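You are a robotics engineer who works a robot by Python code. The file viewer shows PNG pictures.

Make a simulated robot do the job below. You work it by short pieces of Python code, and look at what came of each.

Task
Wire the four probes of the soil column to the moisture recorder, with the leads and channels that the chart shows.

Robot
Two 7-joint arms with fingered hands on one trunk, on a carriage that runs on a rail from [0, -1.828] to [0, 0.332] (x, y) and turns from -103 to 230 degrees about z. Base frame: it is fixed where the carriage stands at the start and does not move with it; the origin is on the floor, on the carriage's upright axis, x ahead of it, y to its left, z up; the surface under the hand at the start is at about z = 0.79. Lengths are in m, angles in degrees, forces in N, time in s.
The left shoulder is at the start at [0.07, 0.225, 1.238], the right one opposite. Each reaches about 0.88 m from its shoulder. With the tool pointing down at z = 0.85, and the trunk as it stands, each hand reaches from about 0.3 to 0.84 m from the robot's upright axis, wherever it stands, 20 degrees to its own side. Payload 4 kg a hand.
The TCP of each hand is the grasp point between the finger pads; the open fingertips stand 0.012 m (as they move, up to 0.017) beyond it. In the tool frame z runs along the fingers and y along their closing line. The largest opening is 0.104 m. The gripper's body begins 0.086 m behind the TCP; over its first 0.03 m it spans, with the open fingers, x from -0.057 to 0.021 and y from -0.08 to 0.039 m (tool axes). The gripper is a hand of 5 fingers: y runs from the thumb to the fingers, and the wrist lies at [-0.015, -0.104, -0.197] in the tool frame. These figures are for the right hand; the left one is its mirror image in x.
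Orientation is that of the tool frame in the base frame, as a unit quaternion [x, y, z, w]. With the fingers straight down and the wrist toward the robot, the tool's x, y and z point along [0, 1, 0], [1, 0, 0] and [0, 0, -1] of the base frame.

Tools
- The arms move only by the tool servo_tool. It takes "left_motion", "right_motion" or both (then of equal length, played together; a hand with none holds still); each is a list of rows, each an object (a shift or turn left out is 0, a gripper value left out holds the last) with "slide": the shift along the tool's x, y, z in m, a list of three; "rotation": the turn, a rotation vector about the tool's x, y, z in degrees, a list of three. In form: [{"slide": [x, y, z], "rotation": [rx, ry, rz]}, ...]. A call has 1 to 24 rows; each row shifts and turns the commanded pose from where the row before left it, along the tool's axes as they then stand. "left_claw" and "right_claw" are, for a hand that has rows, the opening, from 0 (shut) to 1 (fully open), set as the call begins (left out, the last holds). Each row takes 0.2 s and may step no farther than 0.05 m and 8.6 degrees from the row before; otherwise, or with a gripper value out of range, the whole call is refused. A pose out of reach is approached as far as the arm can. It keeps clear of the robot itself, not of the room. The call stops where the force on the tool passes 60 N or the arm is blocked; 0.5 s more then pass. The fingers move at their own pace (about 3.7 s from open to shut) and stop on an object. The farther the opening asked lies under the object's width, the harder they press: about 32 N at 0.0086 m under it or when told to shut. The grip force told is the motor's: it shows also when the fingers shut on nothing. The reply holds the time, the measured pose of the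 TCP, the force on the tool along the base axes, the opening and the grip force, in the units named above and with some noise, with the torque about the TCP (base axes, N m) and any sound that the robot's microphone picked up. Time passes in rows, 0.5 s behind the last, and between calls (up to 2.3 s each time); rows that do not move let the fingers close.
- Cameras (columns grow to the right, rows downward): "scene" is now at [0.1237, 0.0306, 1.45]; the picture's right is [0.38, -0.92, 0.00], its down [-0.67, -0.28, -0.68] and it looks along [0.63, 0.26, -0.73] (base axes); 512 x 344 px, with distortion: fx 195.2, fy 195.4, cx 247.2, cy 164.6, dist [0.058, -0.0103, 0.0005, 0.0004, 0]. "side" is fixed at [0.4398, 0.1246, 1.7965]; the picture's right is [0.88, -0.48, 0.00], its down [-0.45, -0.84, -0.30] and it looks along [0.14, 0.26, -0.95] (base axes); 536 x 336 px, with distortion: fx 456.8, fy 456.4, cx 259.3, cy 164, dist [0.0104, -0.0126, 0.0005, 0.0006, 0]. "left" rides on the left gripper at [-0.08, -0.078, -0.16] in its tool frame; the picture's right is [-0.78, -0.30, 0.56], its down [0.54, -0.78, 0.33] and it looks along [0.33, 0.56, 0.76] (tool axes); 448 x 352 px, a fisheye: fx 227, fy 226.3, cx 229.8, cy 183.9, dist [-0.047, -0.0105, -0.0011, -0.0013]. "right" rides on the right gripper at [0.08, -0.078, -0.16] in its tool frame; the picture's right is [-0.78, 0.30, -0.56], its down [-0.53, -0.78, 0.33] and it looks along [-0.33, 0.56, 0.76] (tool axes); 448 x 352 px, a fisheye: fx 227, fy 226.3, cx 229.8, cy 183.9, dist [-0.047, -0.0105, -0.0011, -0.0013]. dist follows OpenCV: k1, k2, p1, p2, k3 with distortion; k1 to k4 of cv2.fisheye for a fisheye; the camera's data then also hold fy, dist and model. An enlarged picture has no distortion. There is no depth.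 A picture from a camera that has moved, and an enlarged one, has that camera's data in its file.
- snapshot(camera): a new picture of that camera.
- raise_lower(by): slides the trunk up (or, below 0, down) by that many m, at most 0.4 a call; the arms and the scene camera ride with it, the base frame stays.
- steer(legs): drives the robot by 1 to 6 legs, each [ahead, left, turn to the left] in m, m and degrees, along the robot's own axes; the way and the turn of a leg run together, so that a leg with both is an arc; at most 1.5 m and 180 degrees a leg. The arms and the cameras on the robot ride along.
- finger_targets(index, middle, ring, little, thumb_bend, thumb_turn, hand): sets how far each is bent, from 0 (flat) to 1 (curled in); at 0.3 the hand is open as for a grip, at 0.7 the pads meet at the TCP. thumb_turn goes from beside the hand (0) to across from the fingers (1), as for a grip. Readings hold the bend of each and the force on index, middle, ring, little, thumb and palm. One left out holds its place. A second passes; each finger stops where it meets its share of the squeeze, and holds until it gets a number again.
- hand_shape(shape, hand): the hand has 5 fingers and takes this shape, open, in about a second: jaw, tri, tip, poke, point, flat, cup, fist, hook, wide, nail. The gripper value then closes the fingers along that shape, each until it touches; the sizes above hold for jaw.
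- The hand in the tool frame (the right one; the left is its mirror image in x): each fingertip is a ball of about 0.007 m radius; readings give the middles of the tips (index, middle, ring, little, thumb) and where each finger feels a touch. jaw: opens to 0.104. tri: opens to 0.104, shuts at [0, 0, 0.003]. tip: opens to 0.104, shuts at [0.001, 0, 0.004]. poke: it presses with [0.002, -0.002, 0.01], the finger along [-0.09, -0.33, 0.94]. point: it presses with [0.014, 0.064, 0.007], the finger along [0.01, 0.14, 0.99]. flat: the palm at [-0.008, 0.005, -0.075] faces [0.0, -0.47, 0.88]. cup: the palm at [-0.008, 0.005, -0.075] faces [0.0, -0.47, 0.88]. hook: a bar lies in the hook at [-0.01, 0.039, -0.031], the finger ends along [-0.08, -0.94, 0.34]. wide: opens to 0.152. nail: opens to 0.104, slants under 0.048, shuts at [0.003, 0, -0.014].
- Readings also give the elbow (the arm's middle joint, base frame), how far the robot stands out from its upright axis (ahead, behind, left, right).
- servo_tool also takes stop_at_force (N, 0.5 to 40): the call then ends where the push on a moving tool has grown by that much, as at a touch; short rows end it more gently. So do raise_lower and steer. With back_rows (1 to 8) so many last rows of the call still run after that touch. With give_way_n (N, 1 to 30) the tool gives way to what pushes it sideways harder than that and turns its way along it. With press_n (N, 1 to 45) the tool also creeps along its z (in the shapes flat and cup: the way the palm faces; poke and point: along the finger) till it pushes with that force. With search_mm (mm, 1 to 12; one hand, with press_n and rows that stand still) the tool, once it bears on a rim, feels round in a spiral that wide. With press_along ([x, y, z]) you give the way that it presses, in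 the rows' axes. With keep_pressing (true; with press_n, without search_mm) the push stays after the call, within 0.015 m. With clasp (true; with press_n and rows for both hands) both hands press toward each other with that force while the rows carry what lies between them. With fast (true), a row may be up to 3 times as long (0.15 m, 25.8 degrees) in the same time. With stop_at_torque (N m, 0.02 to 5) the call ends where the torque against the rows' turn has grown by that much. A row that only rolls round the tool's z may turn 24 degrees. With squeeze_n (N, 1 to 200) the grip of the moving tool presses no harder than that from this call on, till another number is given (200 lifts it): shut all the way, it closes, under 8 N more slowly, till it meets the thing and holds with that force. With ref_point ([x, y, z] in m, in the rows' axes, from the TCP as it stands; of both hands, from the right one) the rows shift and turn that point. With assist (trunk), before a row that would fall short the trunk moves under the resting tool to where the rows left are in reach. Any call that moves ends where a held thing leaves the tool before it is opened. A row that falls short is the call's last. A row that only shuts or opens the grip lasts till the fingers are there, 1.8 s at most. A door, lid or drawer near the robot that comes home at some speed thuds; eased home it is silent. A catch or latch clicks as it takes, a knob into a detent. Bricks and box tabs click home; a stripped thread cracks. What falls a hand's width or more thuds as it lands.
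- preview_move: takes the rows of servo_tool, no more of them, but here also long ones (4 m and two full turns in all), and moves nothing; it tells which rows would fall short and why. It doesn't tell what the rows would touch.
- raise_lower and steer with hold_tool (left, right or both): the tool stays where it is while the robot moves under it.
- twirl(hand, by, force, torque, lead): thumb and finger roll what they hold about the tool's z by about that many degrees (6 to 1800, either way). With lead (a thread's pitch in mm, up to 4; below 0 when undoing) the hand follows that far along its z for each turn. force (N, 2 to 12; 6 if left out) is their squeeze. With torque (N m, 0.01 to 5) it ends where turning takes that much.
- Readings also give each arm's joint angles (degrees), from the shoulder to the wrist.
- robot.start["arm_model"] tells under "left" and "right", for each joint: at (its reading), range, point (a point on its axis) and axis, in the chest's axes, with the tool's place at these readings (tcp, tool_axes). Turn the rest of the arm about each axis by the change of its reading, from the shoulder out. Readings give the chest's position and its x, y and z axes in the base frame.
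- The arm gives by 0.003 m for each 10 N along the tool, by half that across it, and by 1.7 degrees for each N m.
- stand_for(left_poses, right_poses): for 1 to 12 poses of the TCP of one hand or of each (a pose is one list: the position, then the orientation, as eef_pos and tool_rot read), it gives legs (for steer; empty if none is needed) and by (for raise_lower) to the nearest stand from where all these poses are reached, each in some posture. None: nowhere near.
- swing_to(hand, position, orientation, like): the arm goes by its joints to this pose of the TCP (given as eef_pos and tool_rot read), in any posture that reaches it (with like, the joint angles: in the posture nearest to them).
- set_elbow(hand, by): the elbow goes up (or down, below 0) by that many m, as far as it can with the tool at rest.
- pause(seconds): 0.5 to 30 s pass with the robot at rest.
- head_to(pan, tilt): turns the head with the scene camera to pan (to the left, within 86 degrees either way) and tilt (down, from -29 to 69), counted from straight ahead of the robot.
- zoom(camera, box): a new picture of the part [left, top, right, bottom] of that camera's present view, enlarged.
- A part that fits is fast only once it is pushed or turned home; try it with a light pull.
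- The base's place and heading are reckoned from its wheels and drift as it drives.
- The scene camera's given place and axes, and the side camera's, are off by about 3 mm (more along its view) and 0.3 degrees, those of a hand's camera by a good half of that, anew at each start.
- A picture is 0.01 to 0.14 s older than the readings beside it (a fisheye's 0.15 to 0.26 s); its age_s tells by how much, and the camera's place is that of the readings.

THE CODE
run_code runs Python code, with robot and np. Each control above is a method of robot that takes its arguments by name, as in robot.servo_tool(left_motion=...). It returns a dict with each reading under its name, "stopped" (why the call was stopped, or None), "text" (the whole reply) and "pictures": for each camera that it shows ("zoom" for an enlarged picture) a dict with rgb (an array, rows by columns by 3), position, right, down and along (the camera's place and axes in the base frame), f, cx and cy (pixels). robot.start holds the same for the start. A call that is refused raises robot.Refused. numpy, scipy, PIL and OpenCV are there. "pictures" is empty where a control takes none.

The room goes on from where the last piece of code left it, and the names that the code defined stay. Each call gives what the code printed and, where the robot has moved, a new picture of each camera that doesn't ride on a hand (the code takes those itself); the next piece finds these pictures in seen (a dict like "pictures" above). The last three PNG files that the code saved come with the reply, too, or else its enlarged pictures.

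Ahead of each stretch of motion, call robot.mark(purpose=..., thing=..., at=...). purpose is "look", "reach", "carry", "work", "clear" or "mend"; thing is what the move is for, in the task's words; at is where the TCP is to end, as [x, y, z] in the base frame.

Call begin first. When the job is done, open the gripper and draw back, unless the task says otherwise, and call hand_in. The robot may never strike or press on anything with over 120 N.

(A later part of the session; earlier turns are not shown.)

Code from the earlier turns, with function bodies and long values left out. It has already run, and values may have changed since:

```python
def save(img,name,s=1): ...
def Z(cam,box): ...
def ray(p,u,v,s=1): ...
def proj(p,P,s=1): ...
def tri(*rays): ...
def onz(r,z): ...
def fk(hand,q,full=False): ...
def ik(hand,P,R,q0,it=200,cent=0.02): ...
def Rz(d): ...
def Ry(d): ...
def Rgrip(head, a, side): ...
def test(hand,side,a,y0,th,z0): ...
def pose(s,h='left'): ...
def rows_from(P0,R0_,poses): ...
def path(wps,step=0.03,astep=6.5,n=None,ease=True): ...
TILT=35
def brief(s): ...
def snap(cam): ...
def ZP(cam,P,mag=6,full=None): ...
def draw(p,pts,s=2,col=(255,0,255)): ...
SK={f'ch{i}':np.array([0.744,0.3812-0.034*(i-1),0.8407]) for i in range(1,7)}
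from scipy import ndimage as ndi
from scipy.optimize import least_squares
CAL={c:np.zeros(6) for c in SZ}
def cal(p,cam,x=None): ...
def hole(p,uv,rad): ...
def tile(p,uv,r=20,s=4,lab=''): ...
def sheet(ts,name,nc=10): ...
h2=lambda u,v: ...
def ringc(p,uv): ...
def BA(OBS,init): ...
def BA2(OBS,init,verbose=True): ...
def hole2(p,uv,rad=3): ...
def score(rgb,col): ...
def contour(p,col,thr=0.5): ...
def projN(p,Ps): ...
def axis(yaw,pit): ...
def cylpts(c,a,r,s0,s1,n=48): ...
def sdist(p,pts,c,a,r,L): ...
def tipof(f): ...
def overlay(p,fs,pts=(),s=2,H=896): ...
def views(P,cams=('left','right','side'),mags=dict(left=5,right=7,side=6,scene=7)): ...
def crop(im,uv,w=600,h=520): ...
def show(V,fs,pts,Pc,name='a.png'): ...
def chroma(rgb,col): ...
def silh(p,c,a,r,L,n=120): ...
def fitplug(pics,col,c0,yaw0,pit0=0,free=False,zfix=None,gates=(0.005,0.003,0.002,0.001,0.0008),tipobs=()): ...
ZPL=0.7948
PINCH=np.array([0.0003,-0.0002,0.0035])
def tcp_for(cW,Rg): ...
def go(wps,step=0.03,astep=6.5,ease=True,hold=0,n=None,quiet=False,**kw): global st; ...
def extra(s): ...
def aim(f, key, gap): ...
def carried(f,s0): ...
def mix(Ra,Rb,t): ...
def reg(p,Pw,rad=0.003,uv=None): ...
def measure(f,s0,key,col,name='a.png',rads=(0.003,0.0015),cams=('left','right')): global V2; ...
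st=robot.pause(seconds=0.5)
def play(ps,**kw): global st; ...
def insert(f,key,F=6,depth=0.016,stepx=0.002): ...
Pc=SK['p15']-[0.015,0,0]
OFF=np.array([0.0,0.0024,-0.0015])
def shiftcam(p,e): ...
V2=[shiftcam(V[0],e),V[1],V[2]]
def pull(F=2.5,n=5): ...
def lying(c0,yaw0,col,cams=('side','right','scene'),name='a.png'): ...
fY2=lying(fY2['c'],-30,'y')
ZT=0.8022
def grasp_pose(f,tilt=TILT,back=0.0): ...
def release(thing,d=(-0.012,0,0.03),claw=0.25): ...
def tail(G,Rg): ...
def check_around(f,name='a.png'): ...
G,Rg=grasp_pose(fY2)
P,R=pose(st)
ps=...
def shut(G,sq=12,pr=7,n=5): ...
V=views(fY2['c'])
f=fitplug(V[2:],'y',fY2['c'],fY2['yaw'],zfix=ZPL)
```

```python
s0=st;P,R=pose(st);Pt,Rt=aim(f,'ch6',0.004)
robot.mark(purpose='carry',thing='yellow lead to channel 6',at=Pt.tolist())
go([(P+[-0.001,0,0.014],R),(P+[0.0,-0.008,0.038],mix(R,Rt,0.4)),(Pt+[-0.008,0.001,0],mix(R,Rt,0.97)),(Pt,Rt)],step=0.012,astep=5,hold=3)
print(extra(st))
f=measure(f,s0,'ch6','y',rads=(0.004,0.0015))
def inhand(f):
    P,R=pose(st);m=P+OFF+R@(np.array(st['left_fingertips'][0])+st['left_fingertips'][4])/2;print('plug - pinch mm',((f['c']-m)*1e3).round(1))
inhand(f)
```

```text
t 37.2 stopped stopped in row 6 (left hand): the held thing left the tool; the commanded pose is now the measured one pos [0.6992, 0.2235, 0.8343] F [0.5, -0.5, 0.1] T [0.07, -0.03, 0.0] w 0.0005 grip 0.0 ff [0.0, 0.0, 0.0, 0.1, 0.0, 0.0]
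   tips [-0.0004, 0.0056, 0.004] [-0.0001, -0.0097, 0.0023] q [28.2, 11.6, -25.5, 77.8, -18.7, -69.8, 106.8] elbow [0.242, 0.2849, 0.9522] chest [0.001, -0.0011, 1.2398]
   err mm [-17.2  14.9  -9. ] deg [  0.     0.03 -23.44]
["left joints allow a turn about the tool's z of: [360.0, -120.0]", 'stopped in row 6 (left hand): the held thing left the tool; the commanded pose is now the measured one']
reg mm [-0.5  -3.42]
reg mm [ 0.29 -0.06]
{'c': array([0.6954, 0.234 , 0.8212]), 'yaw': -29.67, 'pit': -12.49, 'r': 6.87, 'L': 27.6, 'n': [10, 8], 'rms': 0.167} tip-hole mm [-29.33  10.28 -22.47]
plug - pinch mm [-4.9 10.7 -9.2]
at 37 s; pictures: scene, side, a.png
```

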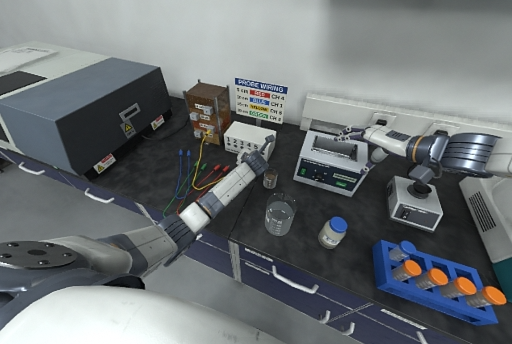

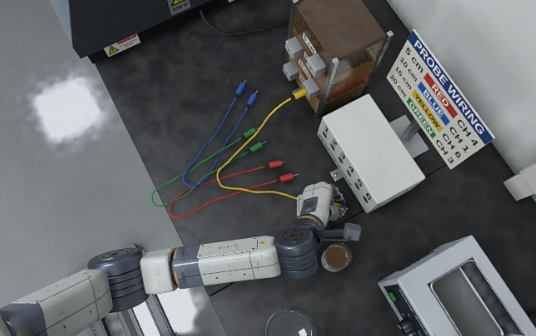

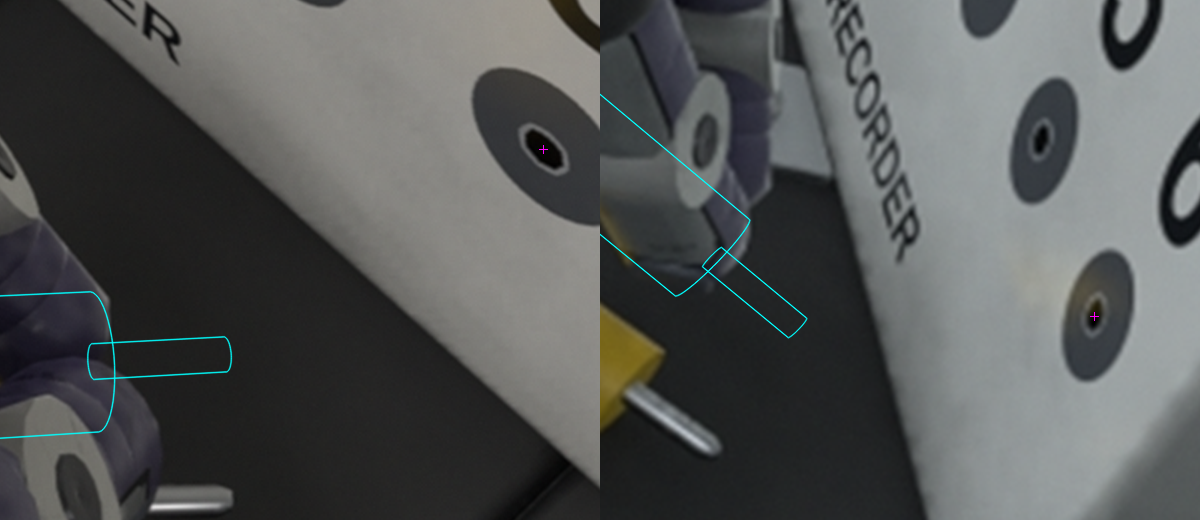

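```python
robot.mark(purpose='mend',thing='yellow lead, second plug (slipped at lift-off)',at=G.tolist())
st=robot.hand_shape(shape='nail',hand='left');brief(st);print(st['left_fingertips'],st['left_bend'])
fY2=lying(fY2['c'],-35,'y',cams=('side','right','left'))
P,R=pose(st)
save(np.hstack([draw(ZP('left',P,3),[]),draw(ZP('right',P,5),[])]),'b.png')
```

```text
t 38.1 stopped None pos [0.6993, 0.224, 0.8344] F [0.6, -0.3, -0.3] T [0.0, 0.01, 0.01] w 0.0937 grip 0.1 ff [0.0, 0.1, 0.0, 0.0, 0.1, 0.0]
   tips [-0.0002, 0.0537, 0.0044] [0.0003, -0.0583, 0.0021] q [28.2, 11.6, -25.6, 77.8, -18.7, -69.8, 106.8] elbow [0.242, 0.2849, 0.9522] chest [-0.0001, 0.0009, 1.2398]
[[-0.0002, 0.0537, 0.0044], [0.0082, -0.004, -0.047], [0.0249, -0.0068, -0.0558], [0.0361, -0.0088, -0.061], [0.0003, -0.0583, 0.0021]] [0.33, 0.93, 0.95, 0.96, 0.35, 0.98]
{'c': array([0.6958, 0.2353, 0.7948]), 'yaw': -40.86, 'pit': 0.0, 'r': 6.87, 'L': 27.6, 'n': [5, 20, 95], 'rms': 0.132}
at 45 s; pictures: scene, side, a.png, b.png
```

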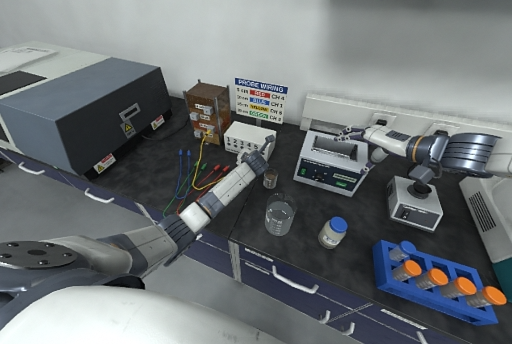

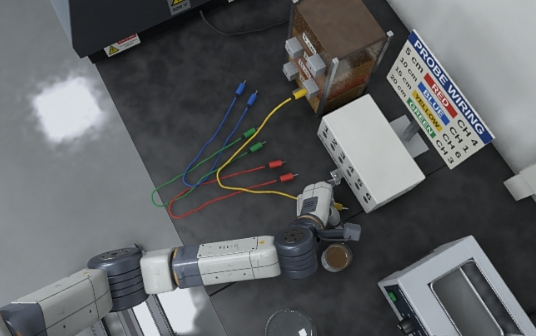

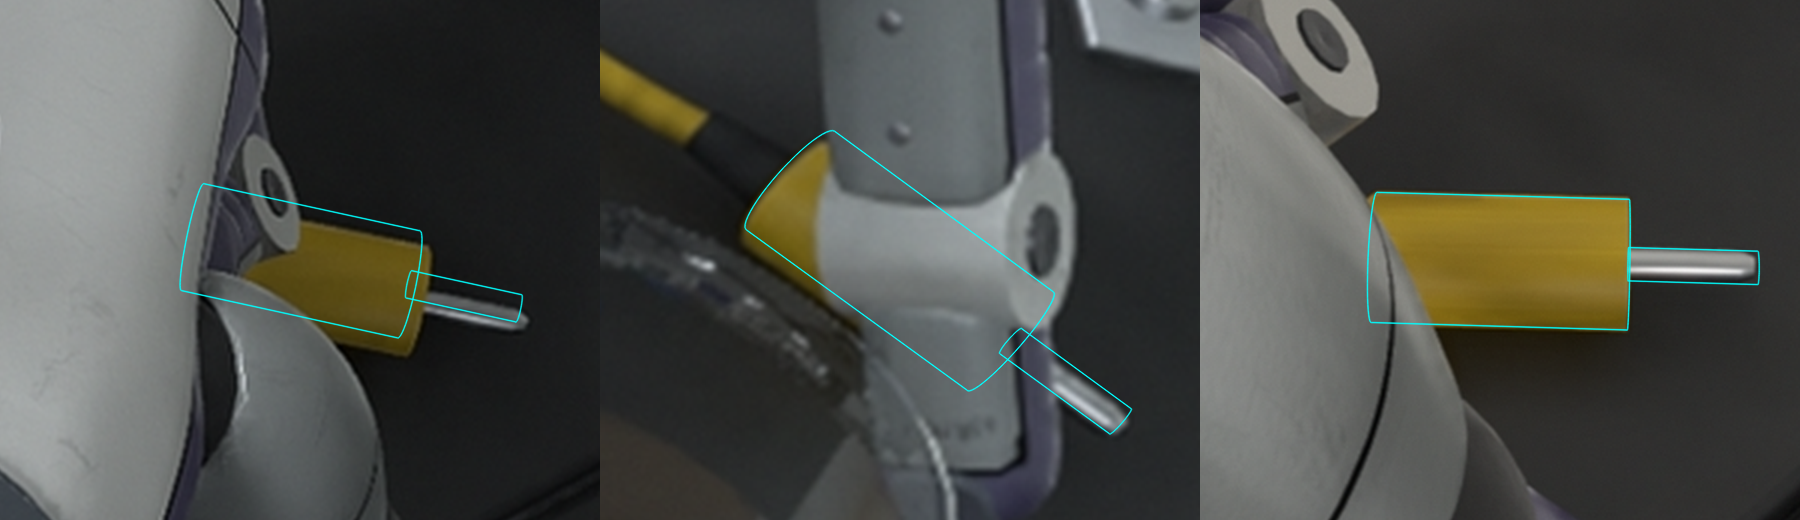

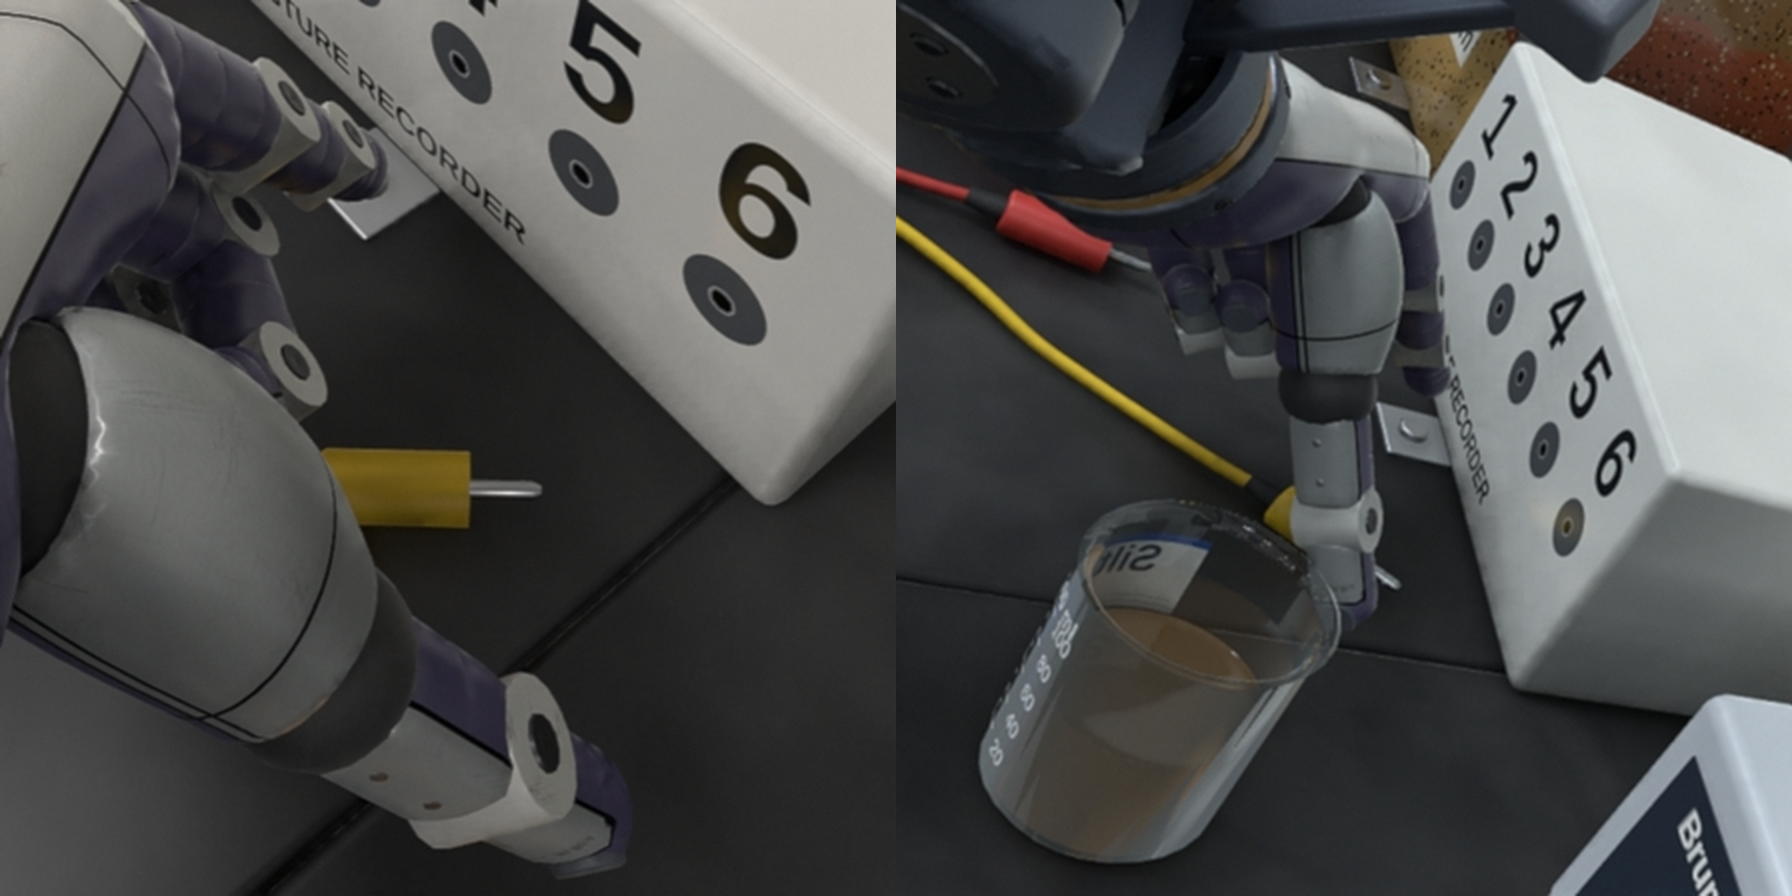

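```python
def pnp_left(keys,rad=0.004):
    full=snap('left');ob=[];ts=[]
    for k in keys:
        p=ZP('left',SK[k],7,full);q=cal(p,'left');u0=proj(q,SK[k]);d=(SK[k]-p['position'])@p['along']
        uv=hole2(p,hole2(p,u0,min(22,rad*p['f']/d)),2);ob.append((k,p,uv));ts.append(tile(p,uv,lab=k))
    x0=CAL['left']
    res=lambda x:np.r_[np.concatenate([(proj(cal(p,'left',x),SK[k])-uv)/p['f']*((SK[k]-p['position'])@p['along'])/2e-4 for k,p,uv in ob]),(x-x0)/np.array([.002,.002,.002,.005,.005,.005])]
    s=least_squares(res,x0,x_scale=1e-3,loss='soft_l1');print((s.x[:3]*1e3).round(2),np.degrees(s.x[3:]).round(2),s.fun.round(1));sheet(ts,'c.png');return s.x
CAL['left']=pnp_left(['ch1','ch2','ch3','ch4','ch5','ch6','p5'])
fY2=lying(fY2['c'],-41,'y',cams=('side','right','left'))
TN=15
Rg=Rgrip(fY2['yaw'],TN,-1);Hv=fY2['c']-OFF-Rg@np.array([-0.002,-0.001,-0.008])+[0,0,0.02]
go([(Hv,Rg)],n=11,hold=5,left_claw=0.25);print(st['left_fingertips'],st['left_bend'])
P,R=pose(st);tips=[P+OFF+R@np.array(t) for t in st['left_fingertips']]
V=views(P+R@[0,0,-0.015],mags=dict(left=4,right=7,side=6))
save(np.hstack([draw(V[0],tips),draw(V[1],tips)]),'a.png');save(draw(V[2],tips),'b.png')
```

```text
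[-0.68 -0.11 -0.05] [ 0.18  0.07 -0.22] [ 0.7  1.2  0.1  0.5 -0.2  0.2 -0.   0.1 -0.6 -0.8  0.2 -0.5 -0.1 -0.5  0.5  0.8  0.3 -0.5  0.  -1.4]
{'c': array([0.6955, 0.2326, 0.7948]), 'yaw': -40.22, 'pit': -0.0, 'r': 6.87, 'L': 27.6, 'n': [60, 24, 93], 'rms': 0.121}
t 57.8 stopped None pos [0.6954, 0.2308, 0.807] F [-0.2, -0.9, -0.7] T [0.01, -0.02, -0.01] w 0.0255 grip 0.0 ff [0.0, 0.0, 0.0, 0.0, 0.0, 0.0]
   tips [-0.0028, 0.0201, -0.0144] [-0.0019, -0.0215, -0.0148] q [35.4, 14.6, -29.7, 69.6, -3.9, -71.8, 79.9] elbow [0.2718, 0.2995, 0.9778] chest [-0.0001, 0.0008, 1.2398]
   err mm [-0.9 -0.1 -1.1] deg [-0.2  -0.09  0.23]
[[-0.0028, 0.0201, -0.0144], [0.009, -0.0046, -0.047], [0.0249, -0.0068, -0.0558], [0.0367, -0.0085, -0.0611], [-0.0019, -0.0215, -0.0148]] [0.71, 0.93, 0.95, 0.96, 0.5, 1.0]
at 58 s; pictures: scene, side, c.png, a.png, b.png
```

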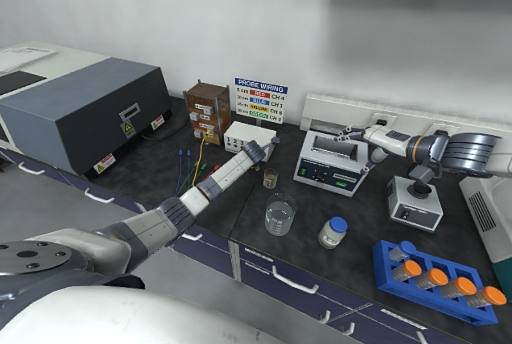

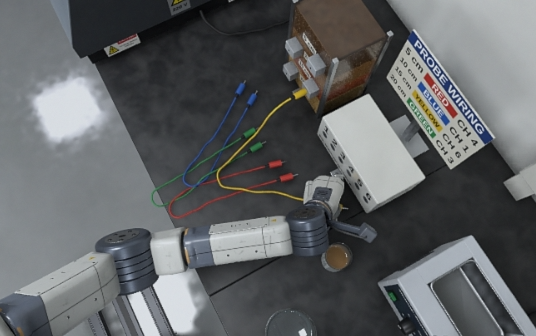

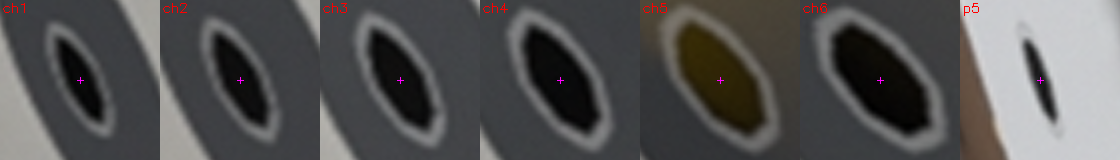

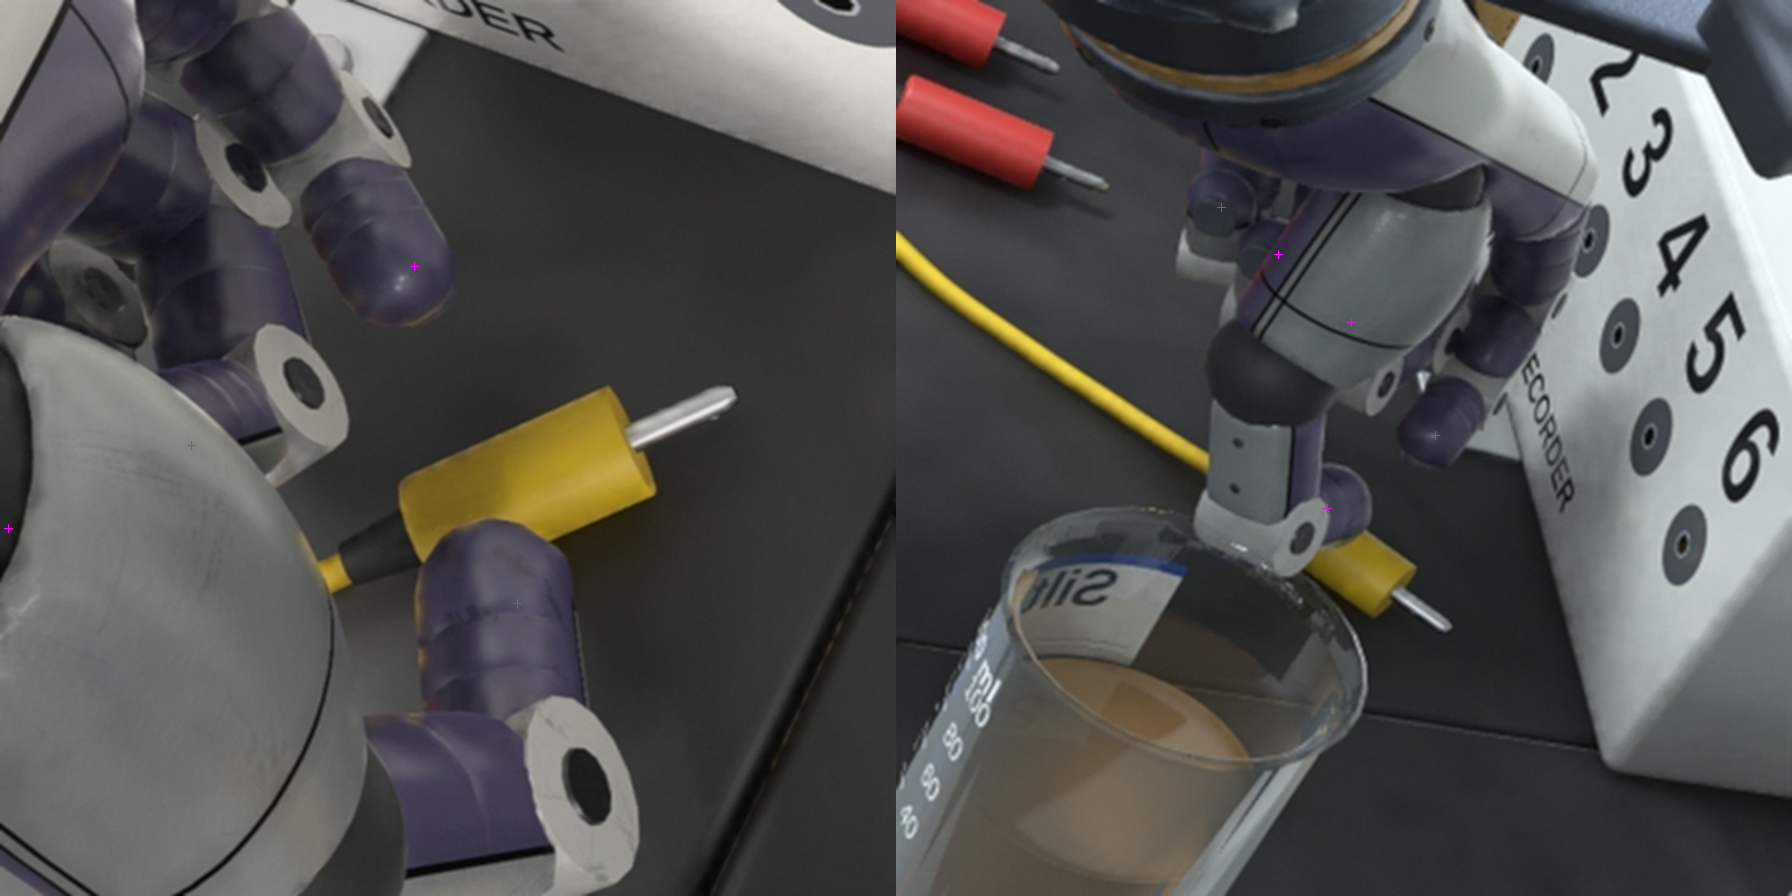

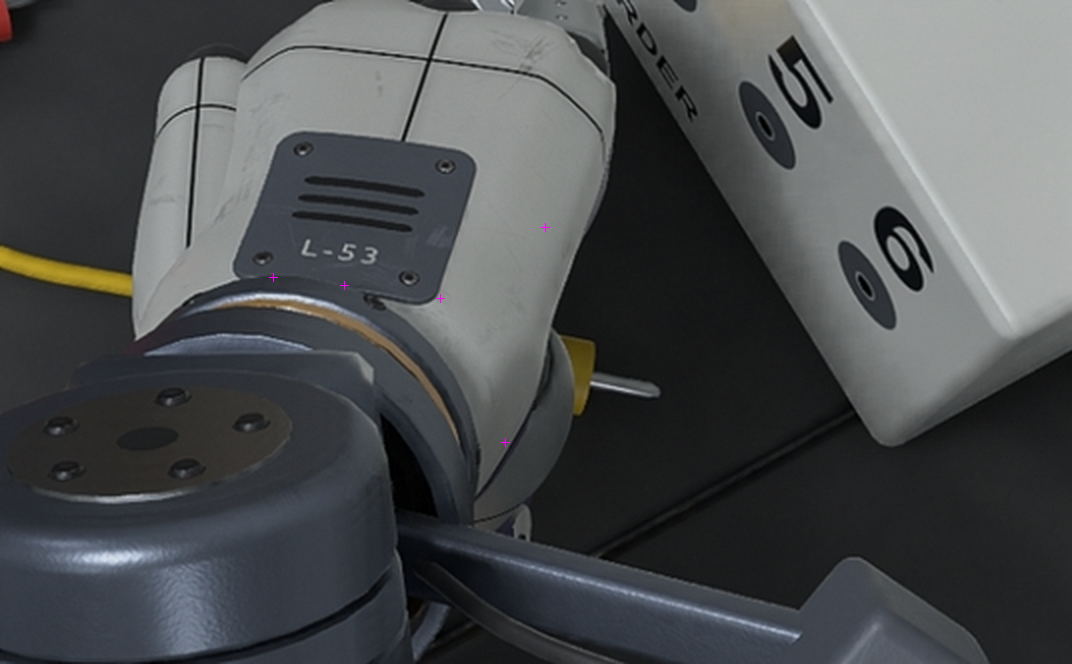

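```python
for n,a,b in [('thumb IP',(586,786),(1302-896,538)),('thumb tip',(495,592),(1341-896,495)),('idx tip',(396,268),(1430-896,437)),('mid DIP',(304,380),(1385-896,383)),('idx DIP',(377,117),(1500-896,404))]:
    X,e=tri(ray(V[0],*a,2),ray(V[1],*b,2));print(n,R.T@(X-P-OFF),e)
print('plug in tool',R.T@(fY2['c']-P-OFF))
```

```text
thumb IP [-0.0069 -0.0424 -0.0211] [np.float64(0.76), np.float64(0.76)]
thumb tip [-0.0032 -0.0212 -0.0192] [np.float64(0.8), np.float64(0.8)]
idx tip [-0.0002  0.0226 -0.012 ] [np.float64(0.84), np.float64(0.84)]
mid DIP [ 0.0037  0.0039 -0.032 ] [np.float64(0.63), np.float64(0.63)]
idx DIP [-0.0069  0.039  -0.017 ] [np.float64(0.89), np.float64(0.89)]
plug in tool [ 0.0024 -0.0003  0.0104]
at 58 s; pictures: none, as the robot has not moved
```

```python
TILT=25;PINCH=np.array([-0.0024,-0.001,-0.0146])
def grasp_pose(f,tilt=None,back=0.001):
    Rg=Rgrip(f['yaw'],tilt or TILT,-1);G=f['c']-back*axis(f['yaw'],0)-OFF-Rg@PINCH;return G,Rg
G,Rg=grasp_pose(fY2);print(G)
robot.mark(purpose='mend',thing='yellow lead, second plug (slipped at lift-off)',at=G.tolist())
P,R=pose(st)
ps=[(P+(G+[0,0,0.012]-P)*t,mix(R,Rg,t)) for t in (1/3,2/3,1)]+[(G+[0,0,z],Rg) for z in (0.008,0.005,0.003,0.001,-0.001,-0.003)]
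play(ps,stop_at_force=3);print(pose(st)[0]-G)
check_around(fY2);
```

```text
[0.6984 0.2291 0.7821]
t 60.2 stopped stopped in row 9 (left hand): the force on the tool changed by as much as was asked; the commanded pose now lies on the row's line, as far along as the tool got pos [0.699, 0.2285, 0.783] F [0.8, -0.9, 0.6] T [-0.01, -0.02, 0.0] w 0.0264 grip 0.1 ff [0.1, 0.1, 0.0, 0.0, 0.2, 0.0]
   tips [-0.0038, 0.0214, -0.0146] [-0.0019, -0.0215, -0.0148] q [30.2, 15.4, -27.2, 70.0, -4.7, -59.7, 85.0] elbow [0.2493, 0.3047, 0.9647] chest [-0.0003, 0.0007, 1.2398]
    ["left joints allow a turn about the tool's z of: [60.0, -80.0]", "stopped in row 9 (left hand): the force on the tool changed by as much as was asked; the commanded pose now lies on the row's line, as far along as the tool got"]
[ 0.0006 -0.0006  0.0009]
at 60 s; pictures: scene, side, a.png
```

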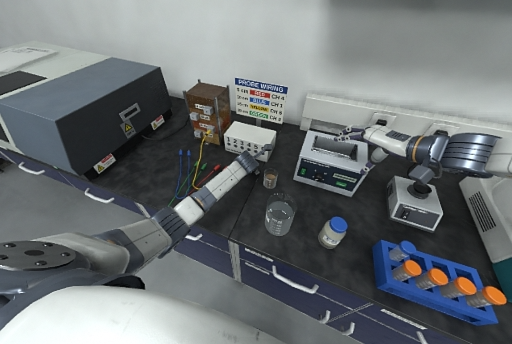

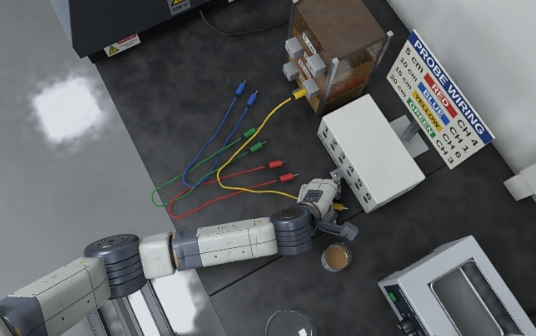

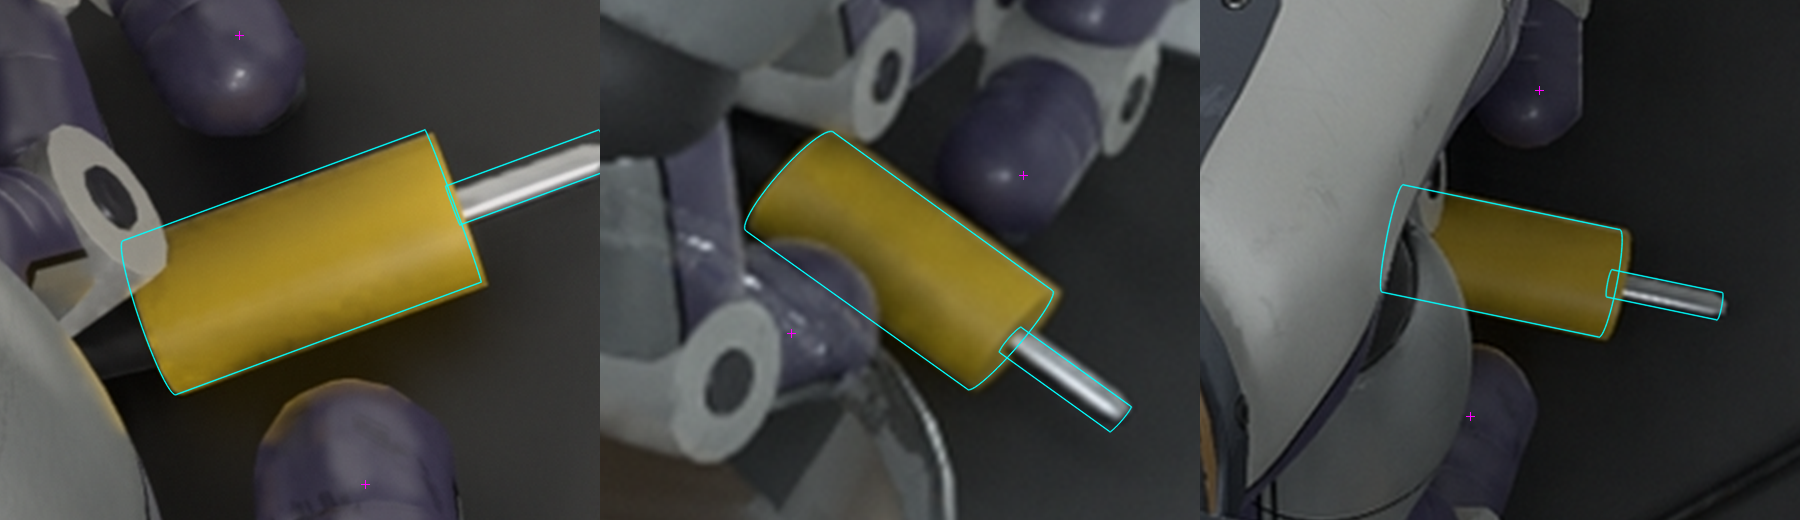

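```python
shut(pose(st)[0],sq=15,pr=3,n=5)
V=views(fY2['c']);f=fitplug(V,'y',fY2['c'],fY2['yaw']);print(f);show(V,[f],[],f['c']);inhand(f)
```

```text
t 62.5 stopped None pos [0.6984, 0.2287, 0.7837] F [-0.2, 0.7, 3.5] T [0.01, 0.03, -0.03] w 0.0074 grip 14.8 ff [13.4, 0.0, 0.1, 0.1, 15.9, 0.1]
   tips [-0.0061, 0.0095, -0.0142] [-0.0032, -0.0126, -0.016] q [30.2, 15.4, -27.2, 69.7, -4.9, -59.4, 85.1] elbow [0.253, 0.3049, 0.9618] chest [-0.0006, 0.0007, 1.2398]
    ['left_touch: [[-0.0049, 0.0047, -0.0134], -, -, -, [-0.0027, -0.0089, -0.0112]]', "left joints allow a turn about the tool's z of: [60.0, -80.0]"]
{'c': array([0.6973, 0.2314, 0.7941]), 'yaw': -46.95, 'pit': 3.52, 'r': 6.87, 'L': 27.6, 'n': [44, 83, 80], 'rms': 0.134}
plug - pinch mm [ 1.6  0.1 -3.7]
at 63 s; pictures: scene, side, a.png
```

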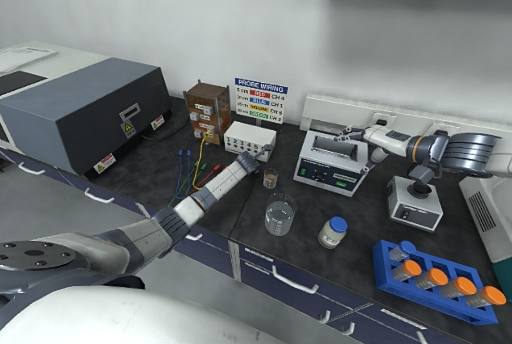

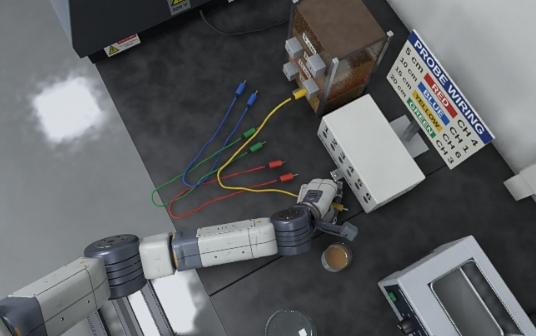

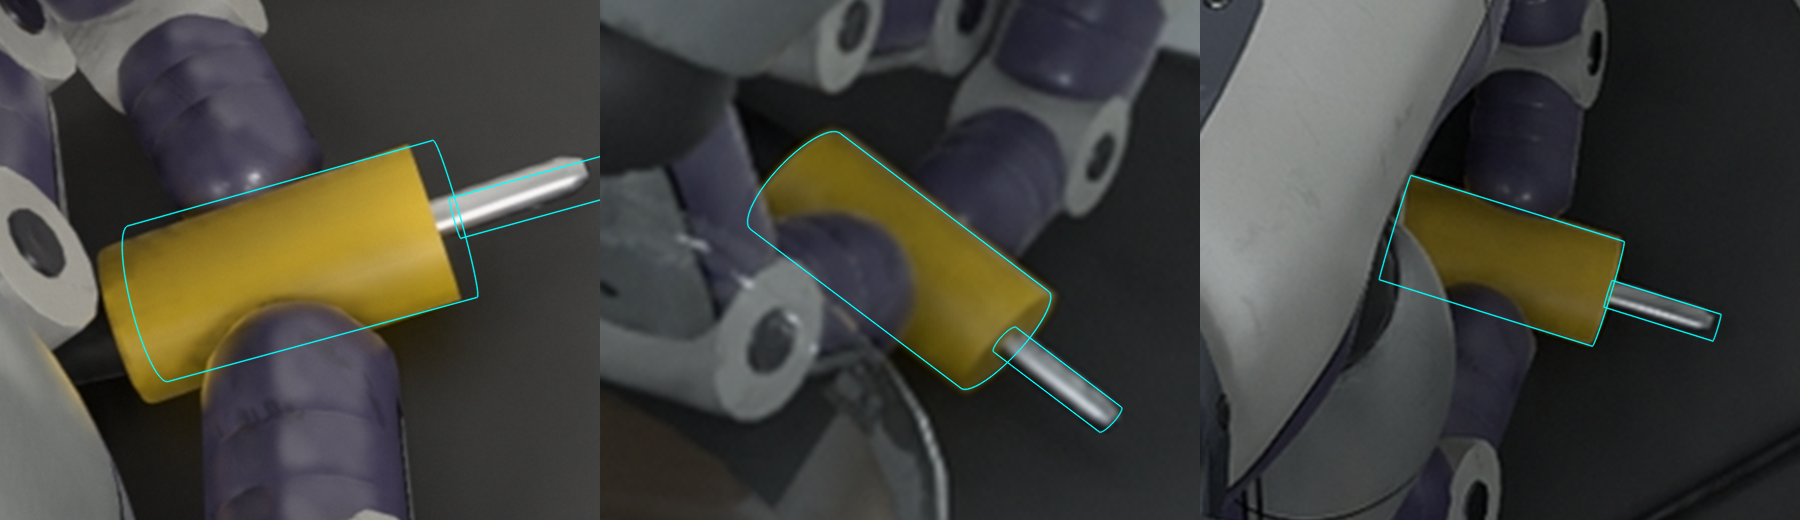

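```python
def shown_ray(p,Pc,u,v):
    s=int(np.clip(round(9000*np.linalg.norm(Pc-p['position'])/p['f']*0.9),2,5));uv=proj(p,Pc,s);H,W=p['rgb'].shape[0]*s,p['rgb'].shape[1]*s
    x=int(min(max(uv[0]-300,0),W-600));y=int(min(max(uv[1]-260,0),H-520));return ray(p,u%600+x,v+y,s)
g=fitplug(V[1:],'y',f['c'],-45,zfix=ZPL);print(g)
for n,pp in (('thumb',[(297,388),(843,280),(1482,338)]),('index',[(232,155),(968,203),(1520,178)]),('pin',[(586,169),(1118,420),(1716,326)])):
    for sel in ((0,1,2),(1,2)):
        X,e=tri(*[shown_ray(V[i],f['c'],*pp[i]) for i in sel]);print(n,(Rz(-g['yaw'])@(X-g['c'])*1e3).round(1),e)
for n,pp in (('thumb IP',[None,(775,342),(1477,497)]),('idx DIP',[None,(1102,158),(1597,52)])):
    X,e=tri(*[shown_ray(V[i],f['c'],*pp[i]) for i in (1,2)]);print(n,(Rz(-g['yaw'])@(X-g['c'])*1e3).round(1),e)
```

```text
{'c': array([0.6968, 0.231 , 0.7948]), 'yaw': -42.81, 'pit': 0.0, 'r': 6.87, 'L': 27.6, 'n': [83, 69], 'rms': 0.158}
thumb [ -1.4 -10.8   2.2] [np.float64(1.56), np.float64(0.69), np.float64(0.92)]
thumb [ -0.6 -10.4   1.9] [np.float64(0.15), np.float64(0.15)]
index [-1.  10.6  3.1] [np.float64(1.94), np.float64(1.16), np.float64(0.8)]
index [-0.  10.8  2.8] [np.float64(0.16), np.float64(0.16)]
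pin [27.2 -0.4  0.5] [np.float64(1.6), np.float64(1.05), np.float64(0.86)]
pin [28.  -1.   1.1] [np.float64(0.42), np.float64(0.42)]
thumb IP [  2.4 -31.4   7.9] [np.float64(0.16), np.float64(0.16)]
idx DIP [ 5.4 28.3  5.5] [np.float64(0.26), np.float64(0.26)]
at 63 s; pictures: none, as the robot has not moved
```

```python
f=g;s0=st;P,R=pose(st);Pt,Rt=aim(f,'ch6',0.005)
robot.mark(purpose='carry',thing='yellow lead to channel 6',at=Pt.tolist())
go([(P+[0,0,0.016],R),(P+[0.0,-0.006,0.04],mix(R,Rt,0.35)),(Pt+[-0.008,0.001,0],mix(R,Rt,0.97)),(Pt,Rt)],step=0.011,astep=5.5,hold=3)
print(extra(st))
if not st['stopped']:
    f=measure(f,s0,'ch6','y',rads=(0.003,0.0015,0.001),cams=('left','right','side'));inhand(f)
```

```text
t 65.8 stopped None pos [0.7186, 0.2091, 0.8252] F [0.0, -0.4, 0.5] T [-0.02, 0.03, 0.0] w 0.0072 grip 7.0 ff [7.1, 0.1, 0.1, 0.0, 6.9, 0.0]
   tips [-0.0027, 0.0101, -0.0127] [-0.0018, -0.0125, -0.0151] q [45.1, -1.2, -26.9, 48.6, -25.6, -86.0, 122.7] elbow [0.3227, 0.2076, 1.0096] chest [-0.0001, 0.0008, 1.2395]
   err mm [ 0.3 -0.6 -1.4] deg [ 0.2  -0.18 -0.29]
['left_touch: [[-0.0028, 0.006, -0.0131], -, -, -, [-0.0017, -0.0082, -0.0138]]', "left joints allow a turn about the tool's z of: [210.0, -30.0]"]
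reg mm [-1.5   0.18]
reg mm [0.74 0.82]
reg mm [-0.14  0.08]
{'c': array([0.7162, 0.2094, 0.8359]), 'yaw': 0.2, 'pit': -2.27, 'r': 6.87, 'L': 27.6, 'n': [97, 29, 18], 'rms': 0.11} tip-hole mm [-4.4  -0.79 -2.92]
plug - pinch mm [ 1.4 -0.8 -1.4]
at 66 s; pictures: scene, side, a.png
```

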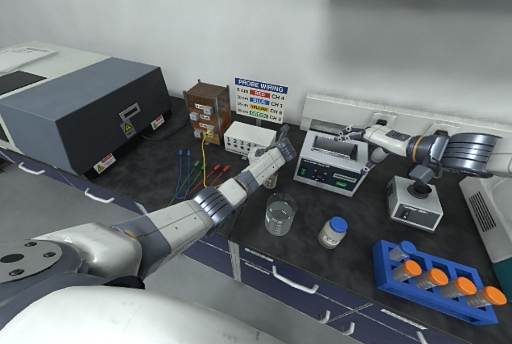

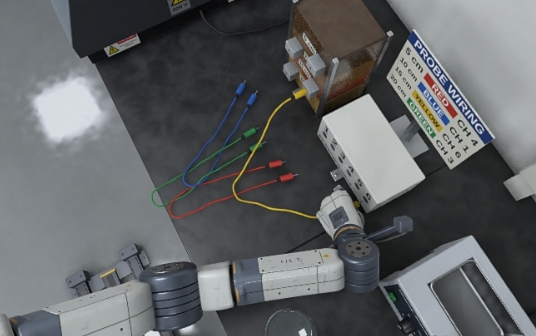

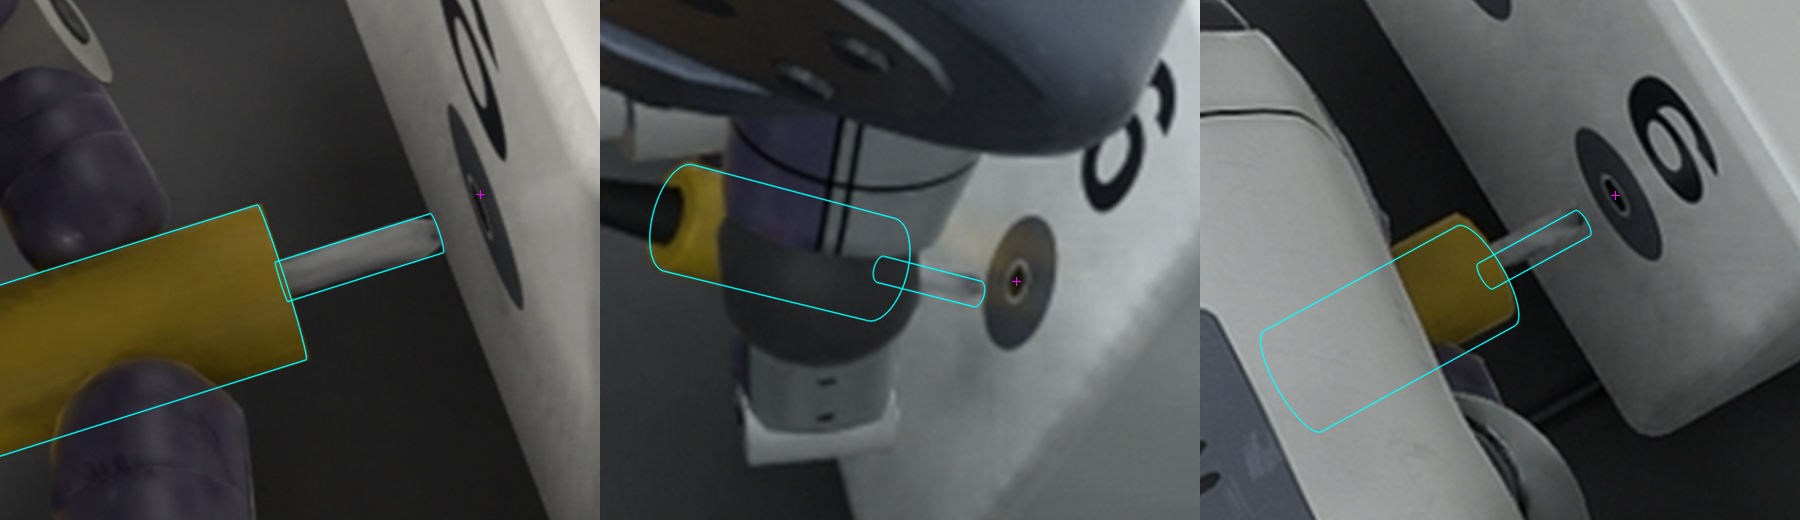

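```python
def ringfit(p,Pw,r,rad=0.004,dark_inside=True):
    # centre of a disc of radius r in the plane x=const, by edge contrast along its outline
    g=ndi.gaussian_filter(p['rgb'].astype(float).mean(2),0.6);t=np.linspace(0,2*np.pi,90,endpoint=False)
    uv=projN(p,Pw+r*np.c_[0*t,np.cos(t),np.sin(t)]);d=np.roll(uv,-1,0)-np.roll(uv,1,0);n=np.c_[d[:,1],-d[:,0]];n/=np.linalg.norm(n,axis=1)[:,None]
    if ((uv-uv.mean(0))*n).sum()<0:n=-n
    k=p['f']/((Pw-p['position'])@p['along']);best=np.zeros(2)
    for span,stp in ((rad*k,0.7),(1.0,0.1)):
        o=np.arange(-span,span+1e-9,stp);O=np.stack(np.meshgrid(o,o),-1).reshape(-1,2)+best
        S=uv[None]+O[:,None];f=lambda S:ndi.map_coordinates(g,[S[...,1],S[...,0]],order=1,mode='nearest')
        sc=np.tanh((f(S+0.9*n)-f(S-0.9*n))/40).mean(1);best=O[sc.argmax()]
    return best/k,sc.max()
print([(r,round(ringfit(V2[2],SK['ch6'],r)[1],2)) for r in (0.008,0.0085,0.009,0.0095,0.01)])
print([(r,round(ringfit(V2[2],SK['ch6'],r,0.001)[1],2)) for r in (0.0016,0.0018,0.002,0.0022,0.0024)])
def reg2(p,key,rad):
    e,sc=ringfit(p,SK[key],0.009 if key[0]=='c' else 0.0021,rad);print('reg mm',(e*1e3).round(2),round(sc,2));return shiftcam(p,e)
def measure(f,s0,key,col,name='a.png',rads=(0.003,0.002,0.001),cams=('left','right','side')):
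    global V2,Pc
    c,yw,pt=carried(f,s0);Pc=(SK[key]+c)/2-[0.004,0,0];V=views(Pc,cams)
    V2=[reg2(p,key,r) if r else p for p,r in zip(V,rads)]
    f=fitplug(V2,col,c,yw,pt);print(f,'tip-hole mm',((tipof(f)-SK[key])*1e3).round(2));show(V2,[f],[SK[key]],Pc,name)
    return f
f=measure(f,st,'ch6','y')
```

```text
[(0.008, np.float64(0.52)), (0.0085, np.float64(0.7)), (0.009, np.float64(0.84)), (0.0095, np.float64(0.72)), (0.01, np.float64(0.5))]
[(0.0016, np.float64(0.64)), (0.0018, np.float64(0.66)), (0.002, np.float64(0.66)), (0.0022, np.float64(0.6)), (0.0024, np.float64(0.43))]
reg mm [-1.12  1.24] 0.77
reg mm [0.97 0.77] 0.84
reg mm [ 0.23 -0.06] 0.83
{'c': array([0.7163, 0.211 , 0.835 ]), 'yaw': -1.45, 'pit': 1.74, 'r': 6.87, 'L': 27.6, 'n': [100, 29, 47], 'rms': 0.099} tip-hole mm [-4.25  0.02 -1.81]
at 66 s; pictures: a.png
```

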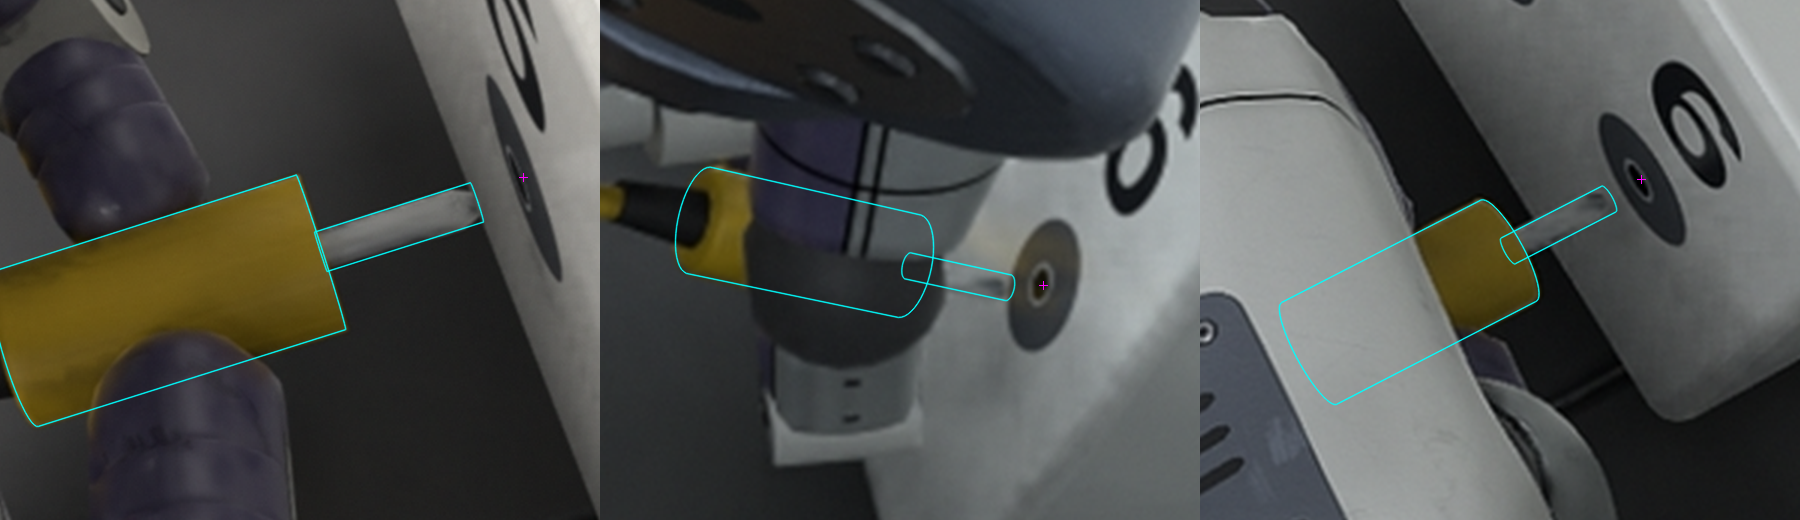

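```python
robot.mark(purpose='work',thing='yellow plug into channel 6',at=aim(f,'ch6',-0.014)[0].tolist())
s0=st;insert(f,'ch6',F=3,depth=0.005,stepx=0.0018)
if not st['stopped']:
    P,R=pose(st);play([(P,R)]*3,left_claw=0,squeeze_n=25)
f=measure(f,s0,'ch6','y',rads=(0.003,0.002,0.001));inhand(f)
```

```text
t 67.4 stopped None pos [0.7266, 0.2089, 0.8271] F [-2.9, 0.1, -0.1] T [-0.01, 0.0, -0.01] w 0.0072 grip 11.1 ff [7.8, 0.0, 0.0, 0.0, 7.5, 0.1]
   tips [-0.0027, 0.0101, -0.0127] [-0.0018, -0.0125, -0.0151] q [50.2, -1.8, -30.5, 40.8, -21.1, -86.2, 125.1] elbow [0.3431, 0.2028, 1.0328] chest [-0.0006, 0.0009, 1.2398]
    ['left_touch: [[-0.003, 0.0047, -0.0132], -, -, -, [-0.0022, -0.0079, -0.0145]]', "left joints allow a turn about the tool's z of: [130.0, -20.0]"]
t 68.1 stopped None pos [0.7268, 0.2087, 0.8268] F [-3.3, 0.4, -0.3] T [0.02, -0.04, -0.01] w 0.0067 grip 25.1 ff [22.6, 0.1, 0.0, 0.1, 22.4, 0.1]
   tips [-0.0039, 0.0092, -0.0145] [-0.0018, -0.0125, -0.0151] q [50.2, -1.8, -30.5, 40.7, -21.0, -86.1, 125.1] elbow [0.3413, 0.2053, 1.0357] chest [-0.0005, 0.0007, 1.2398]
    ['left_touch: [[-0.0029, 0.0042, -0.0128], -, -, -, [-0.0044, -0.0083, -0.0129]]', "left joints allow a turn about the tool's z of: [130.0, -20.0]"]
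reg mm [-3.03  1.89] 0.35
reg mm [1.31 1.03] 0.28
reg mm [0.27 0.02] 0.59
{'c': array([0.7241, 0.2098, 0.8385]), 'yaw': 0.81, 'pit': -0.43, 'r': 6.87, 'L': 27.6, 'n': [96, 40, 36], 'rms': 0.111} tip-hole mm [ 3.54 -0.03  0.6 ]
plug - pinch mm [ 0.4  0.6 -1.5]
at 68 s; pictures: scene, side, a.png
```

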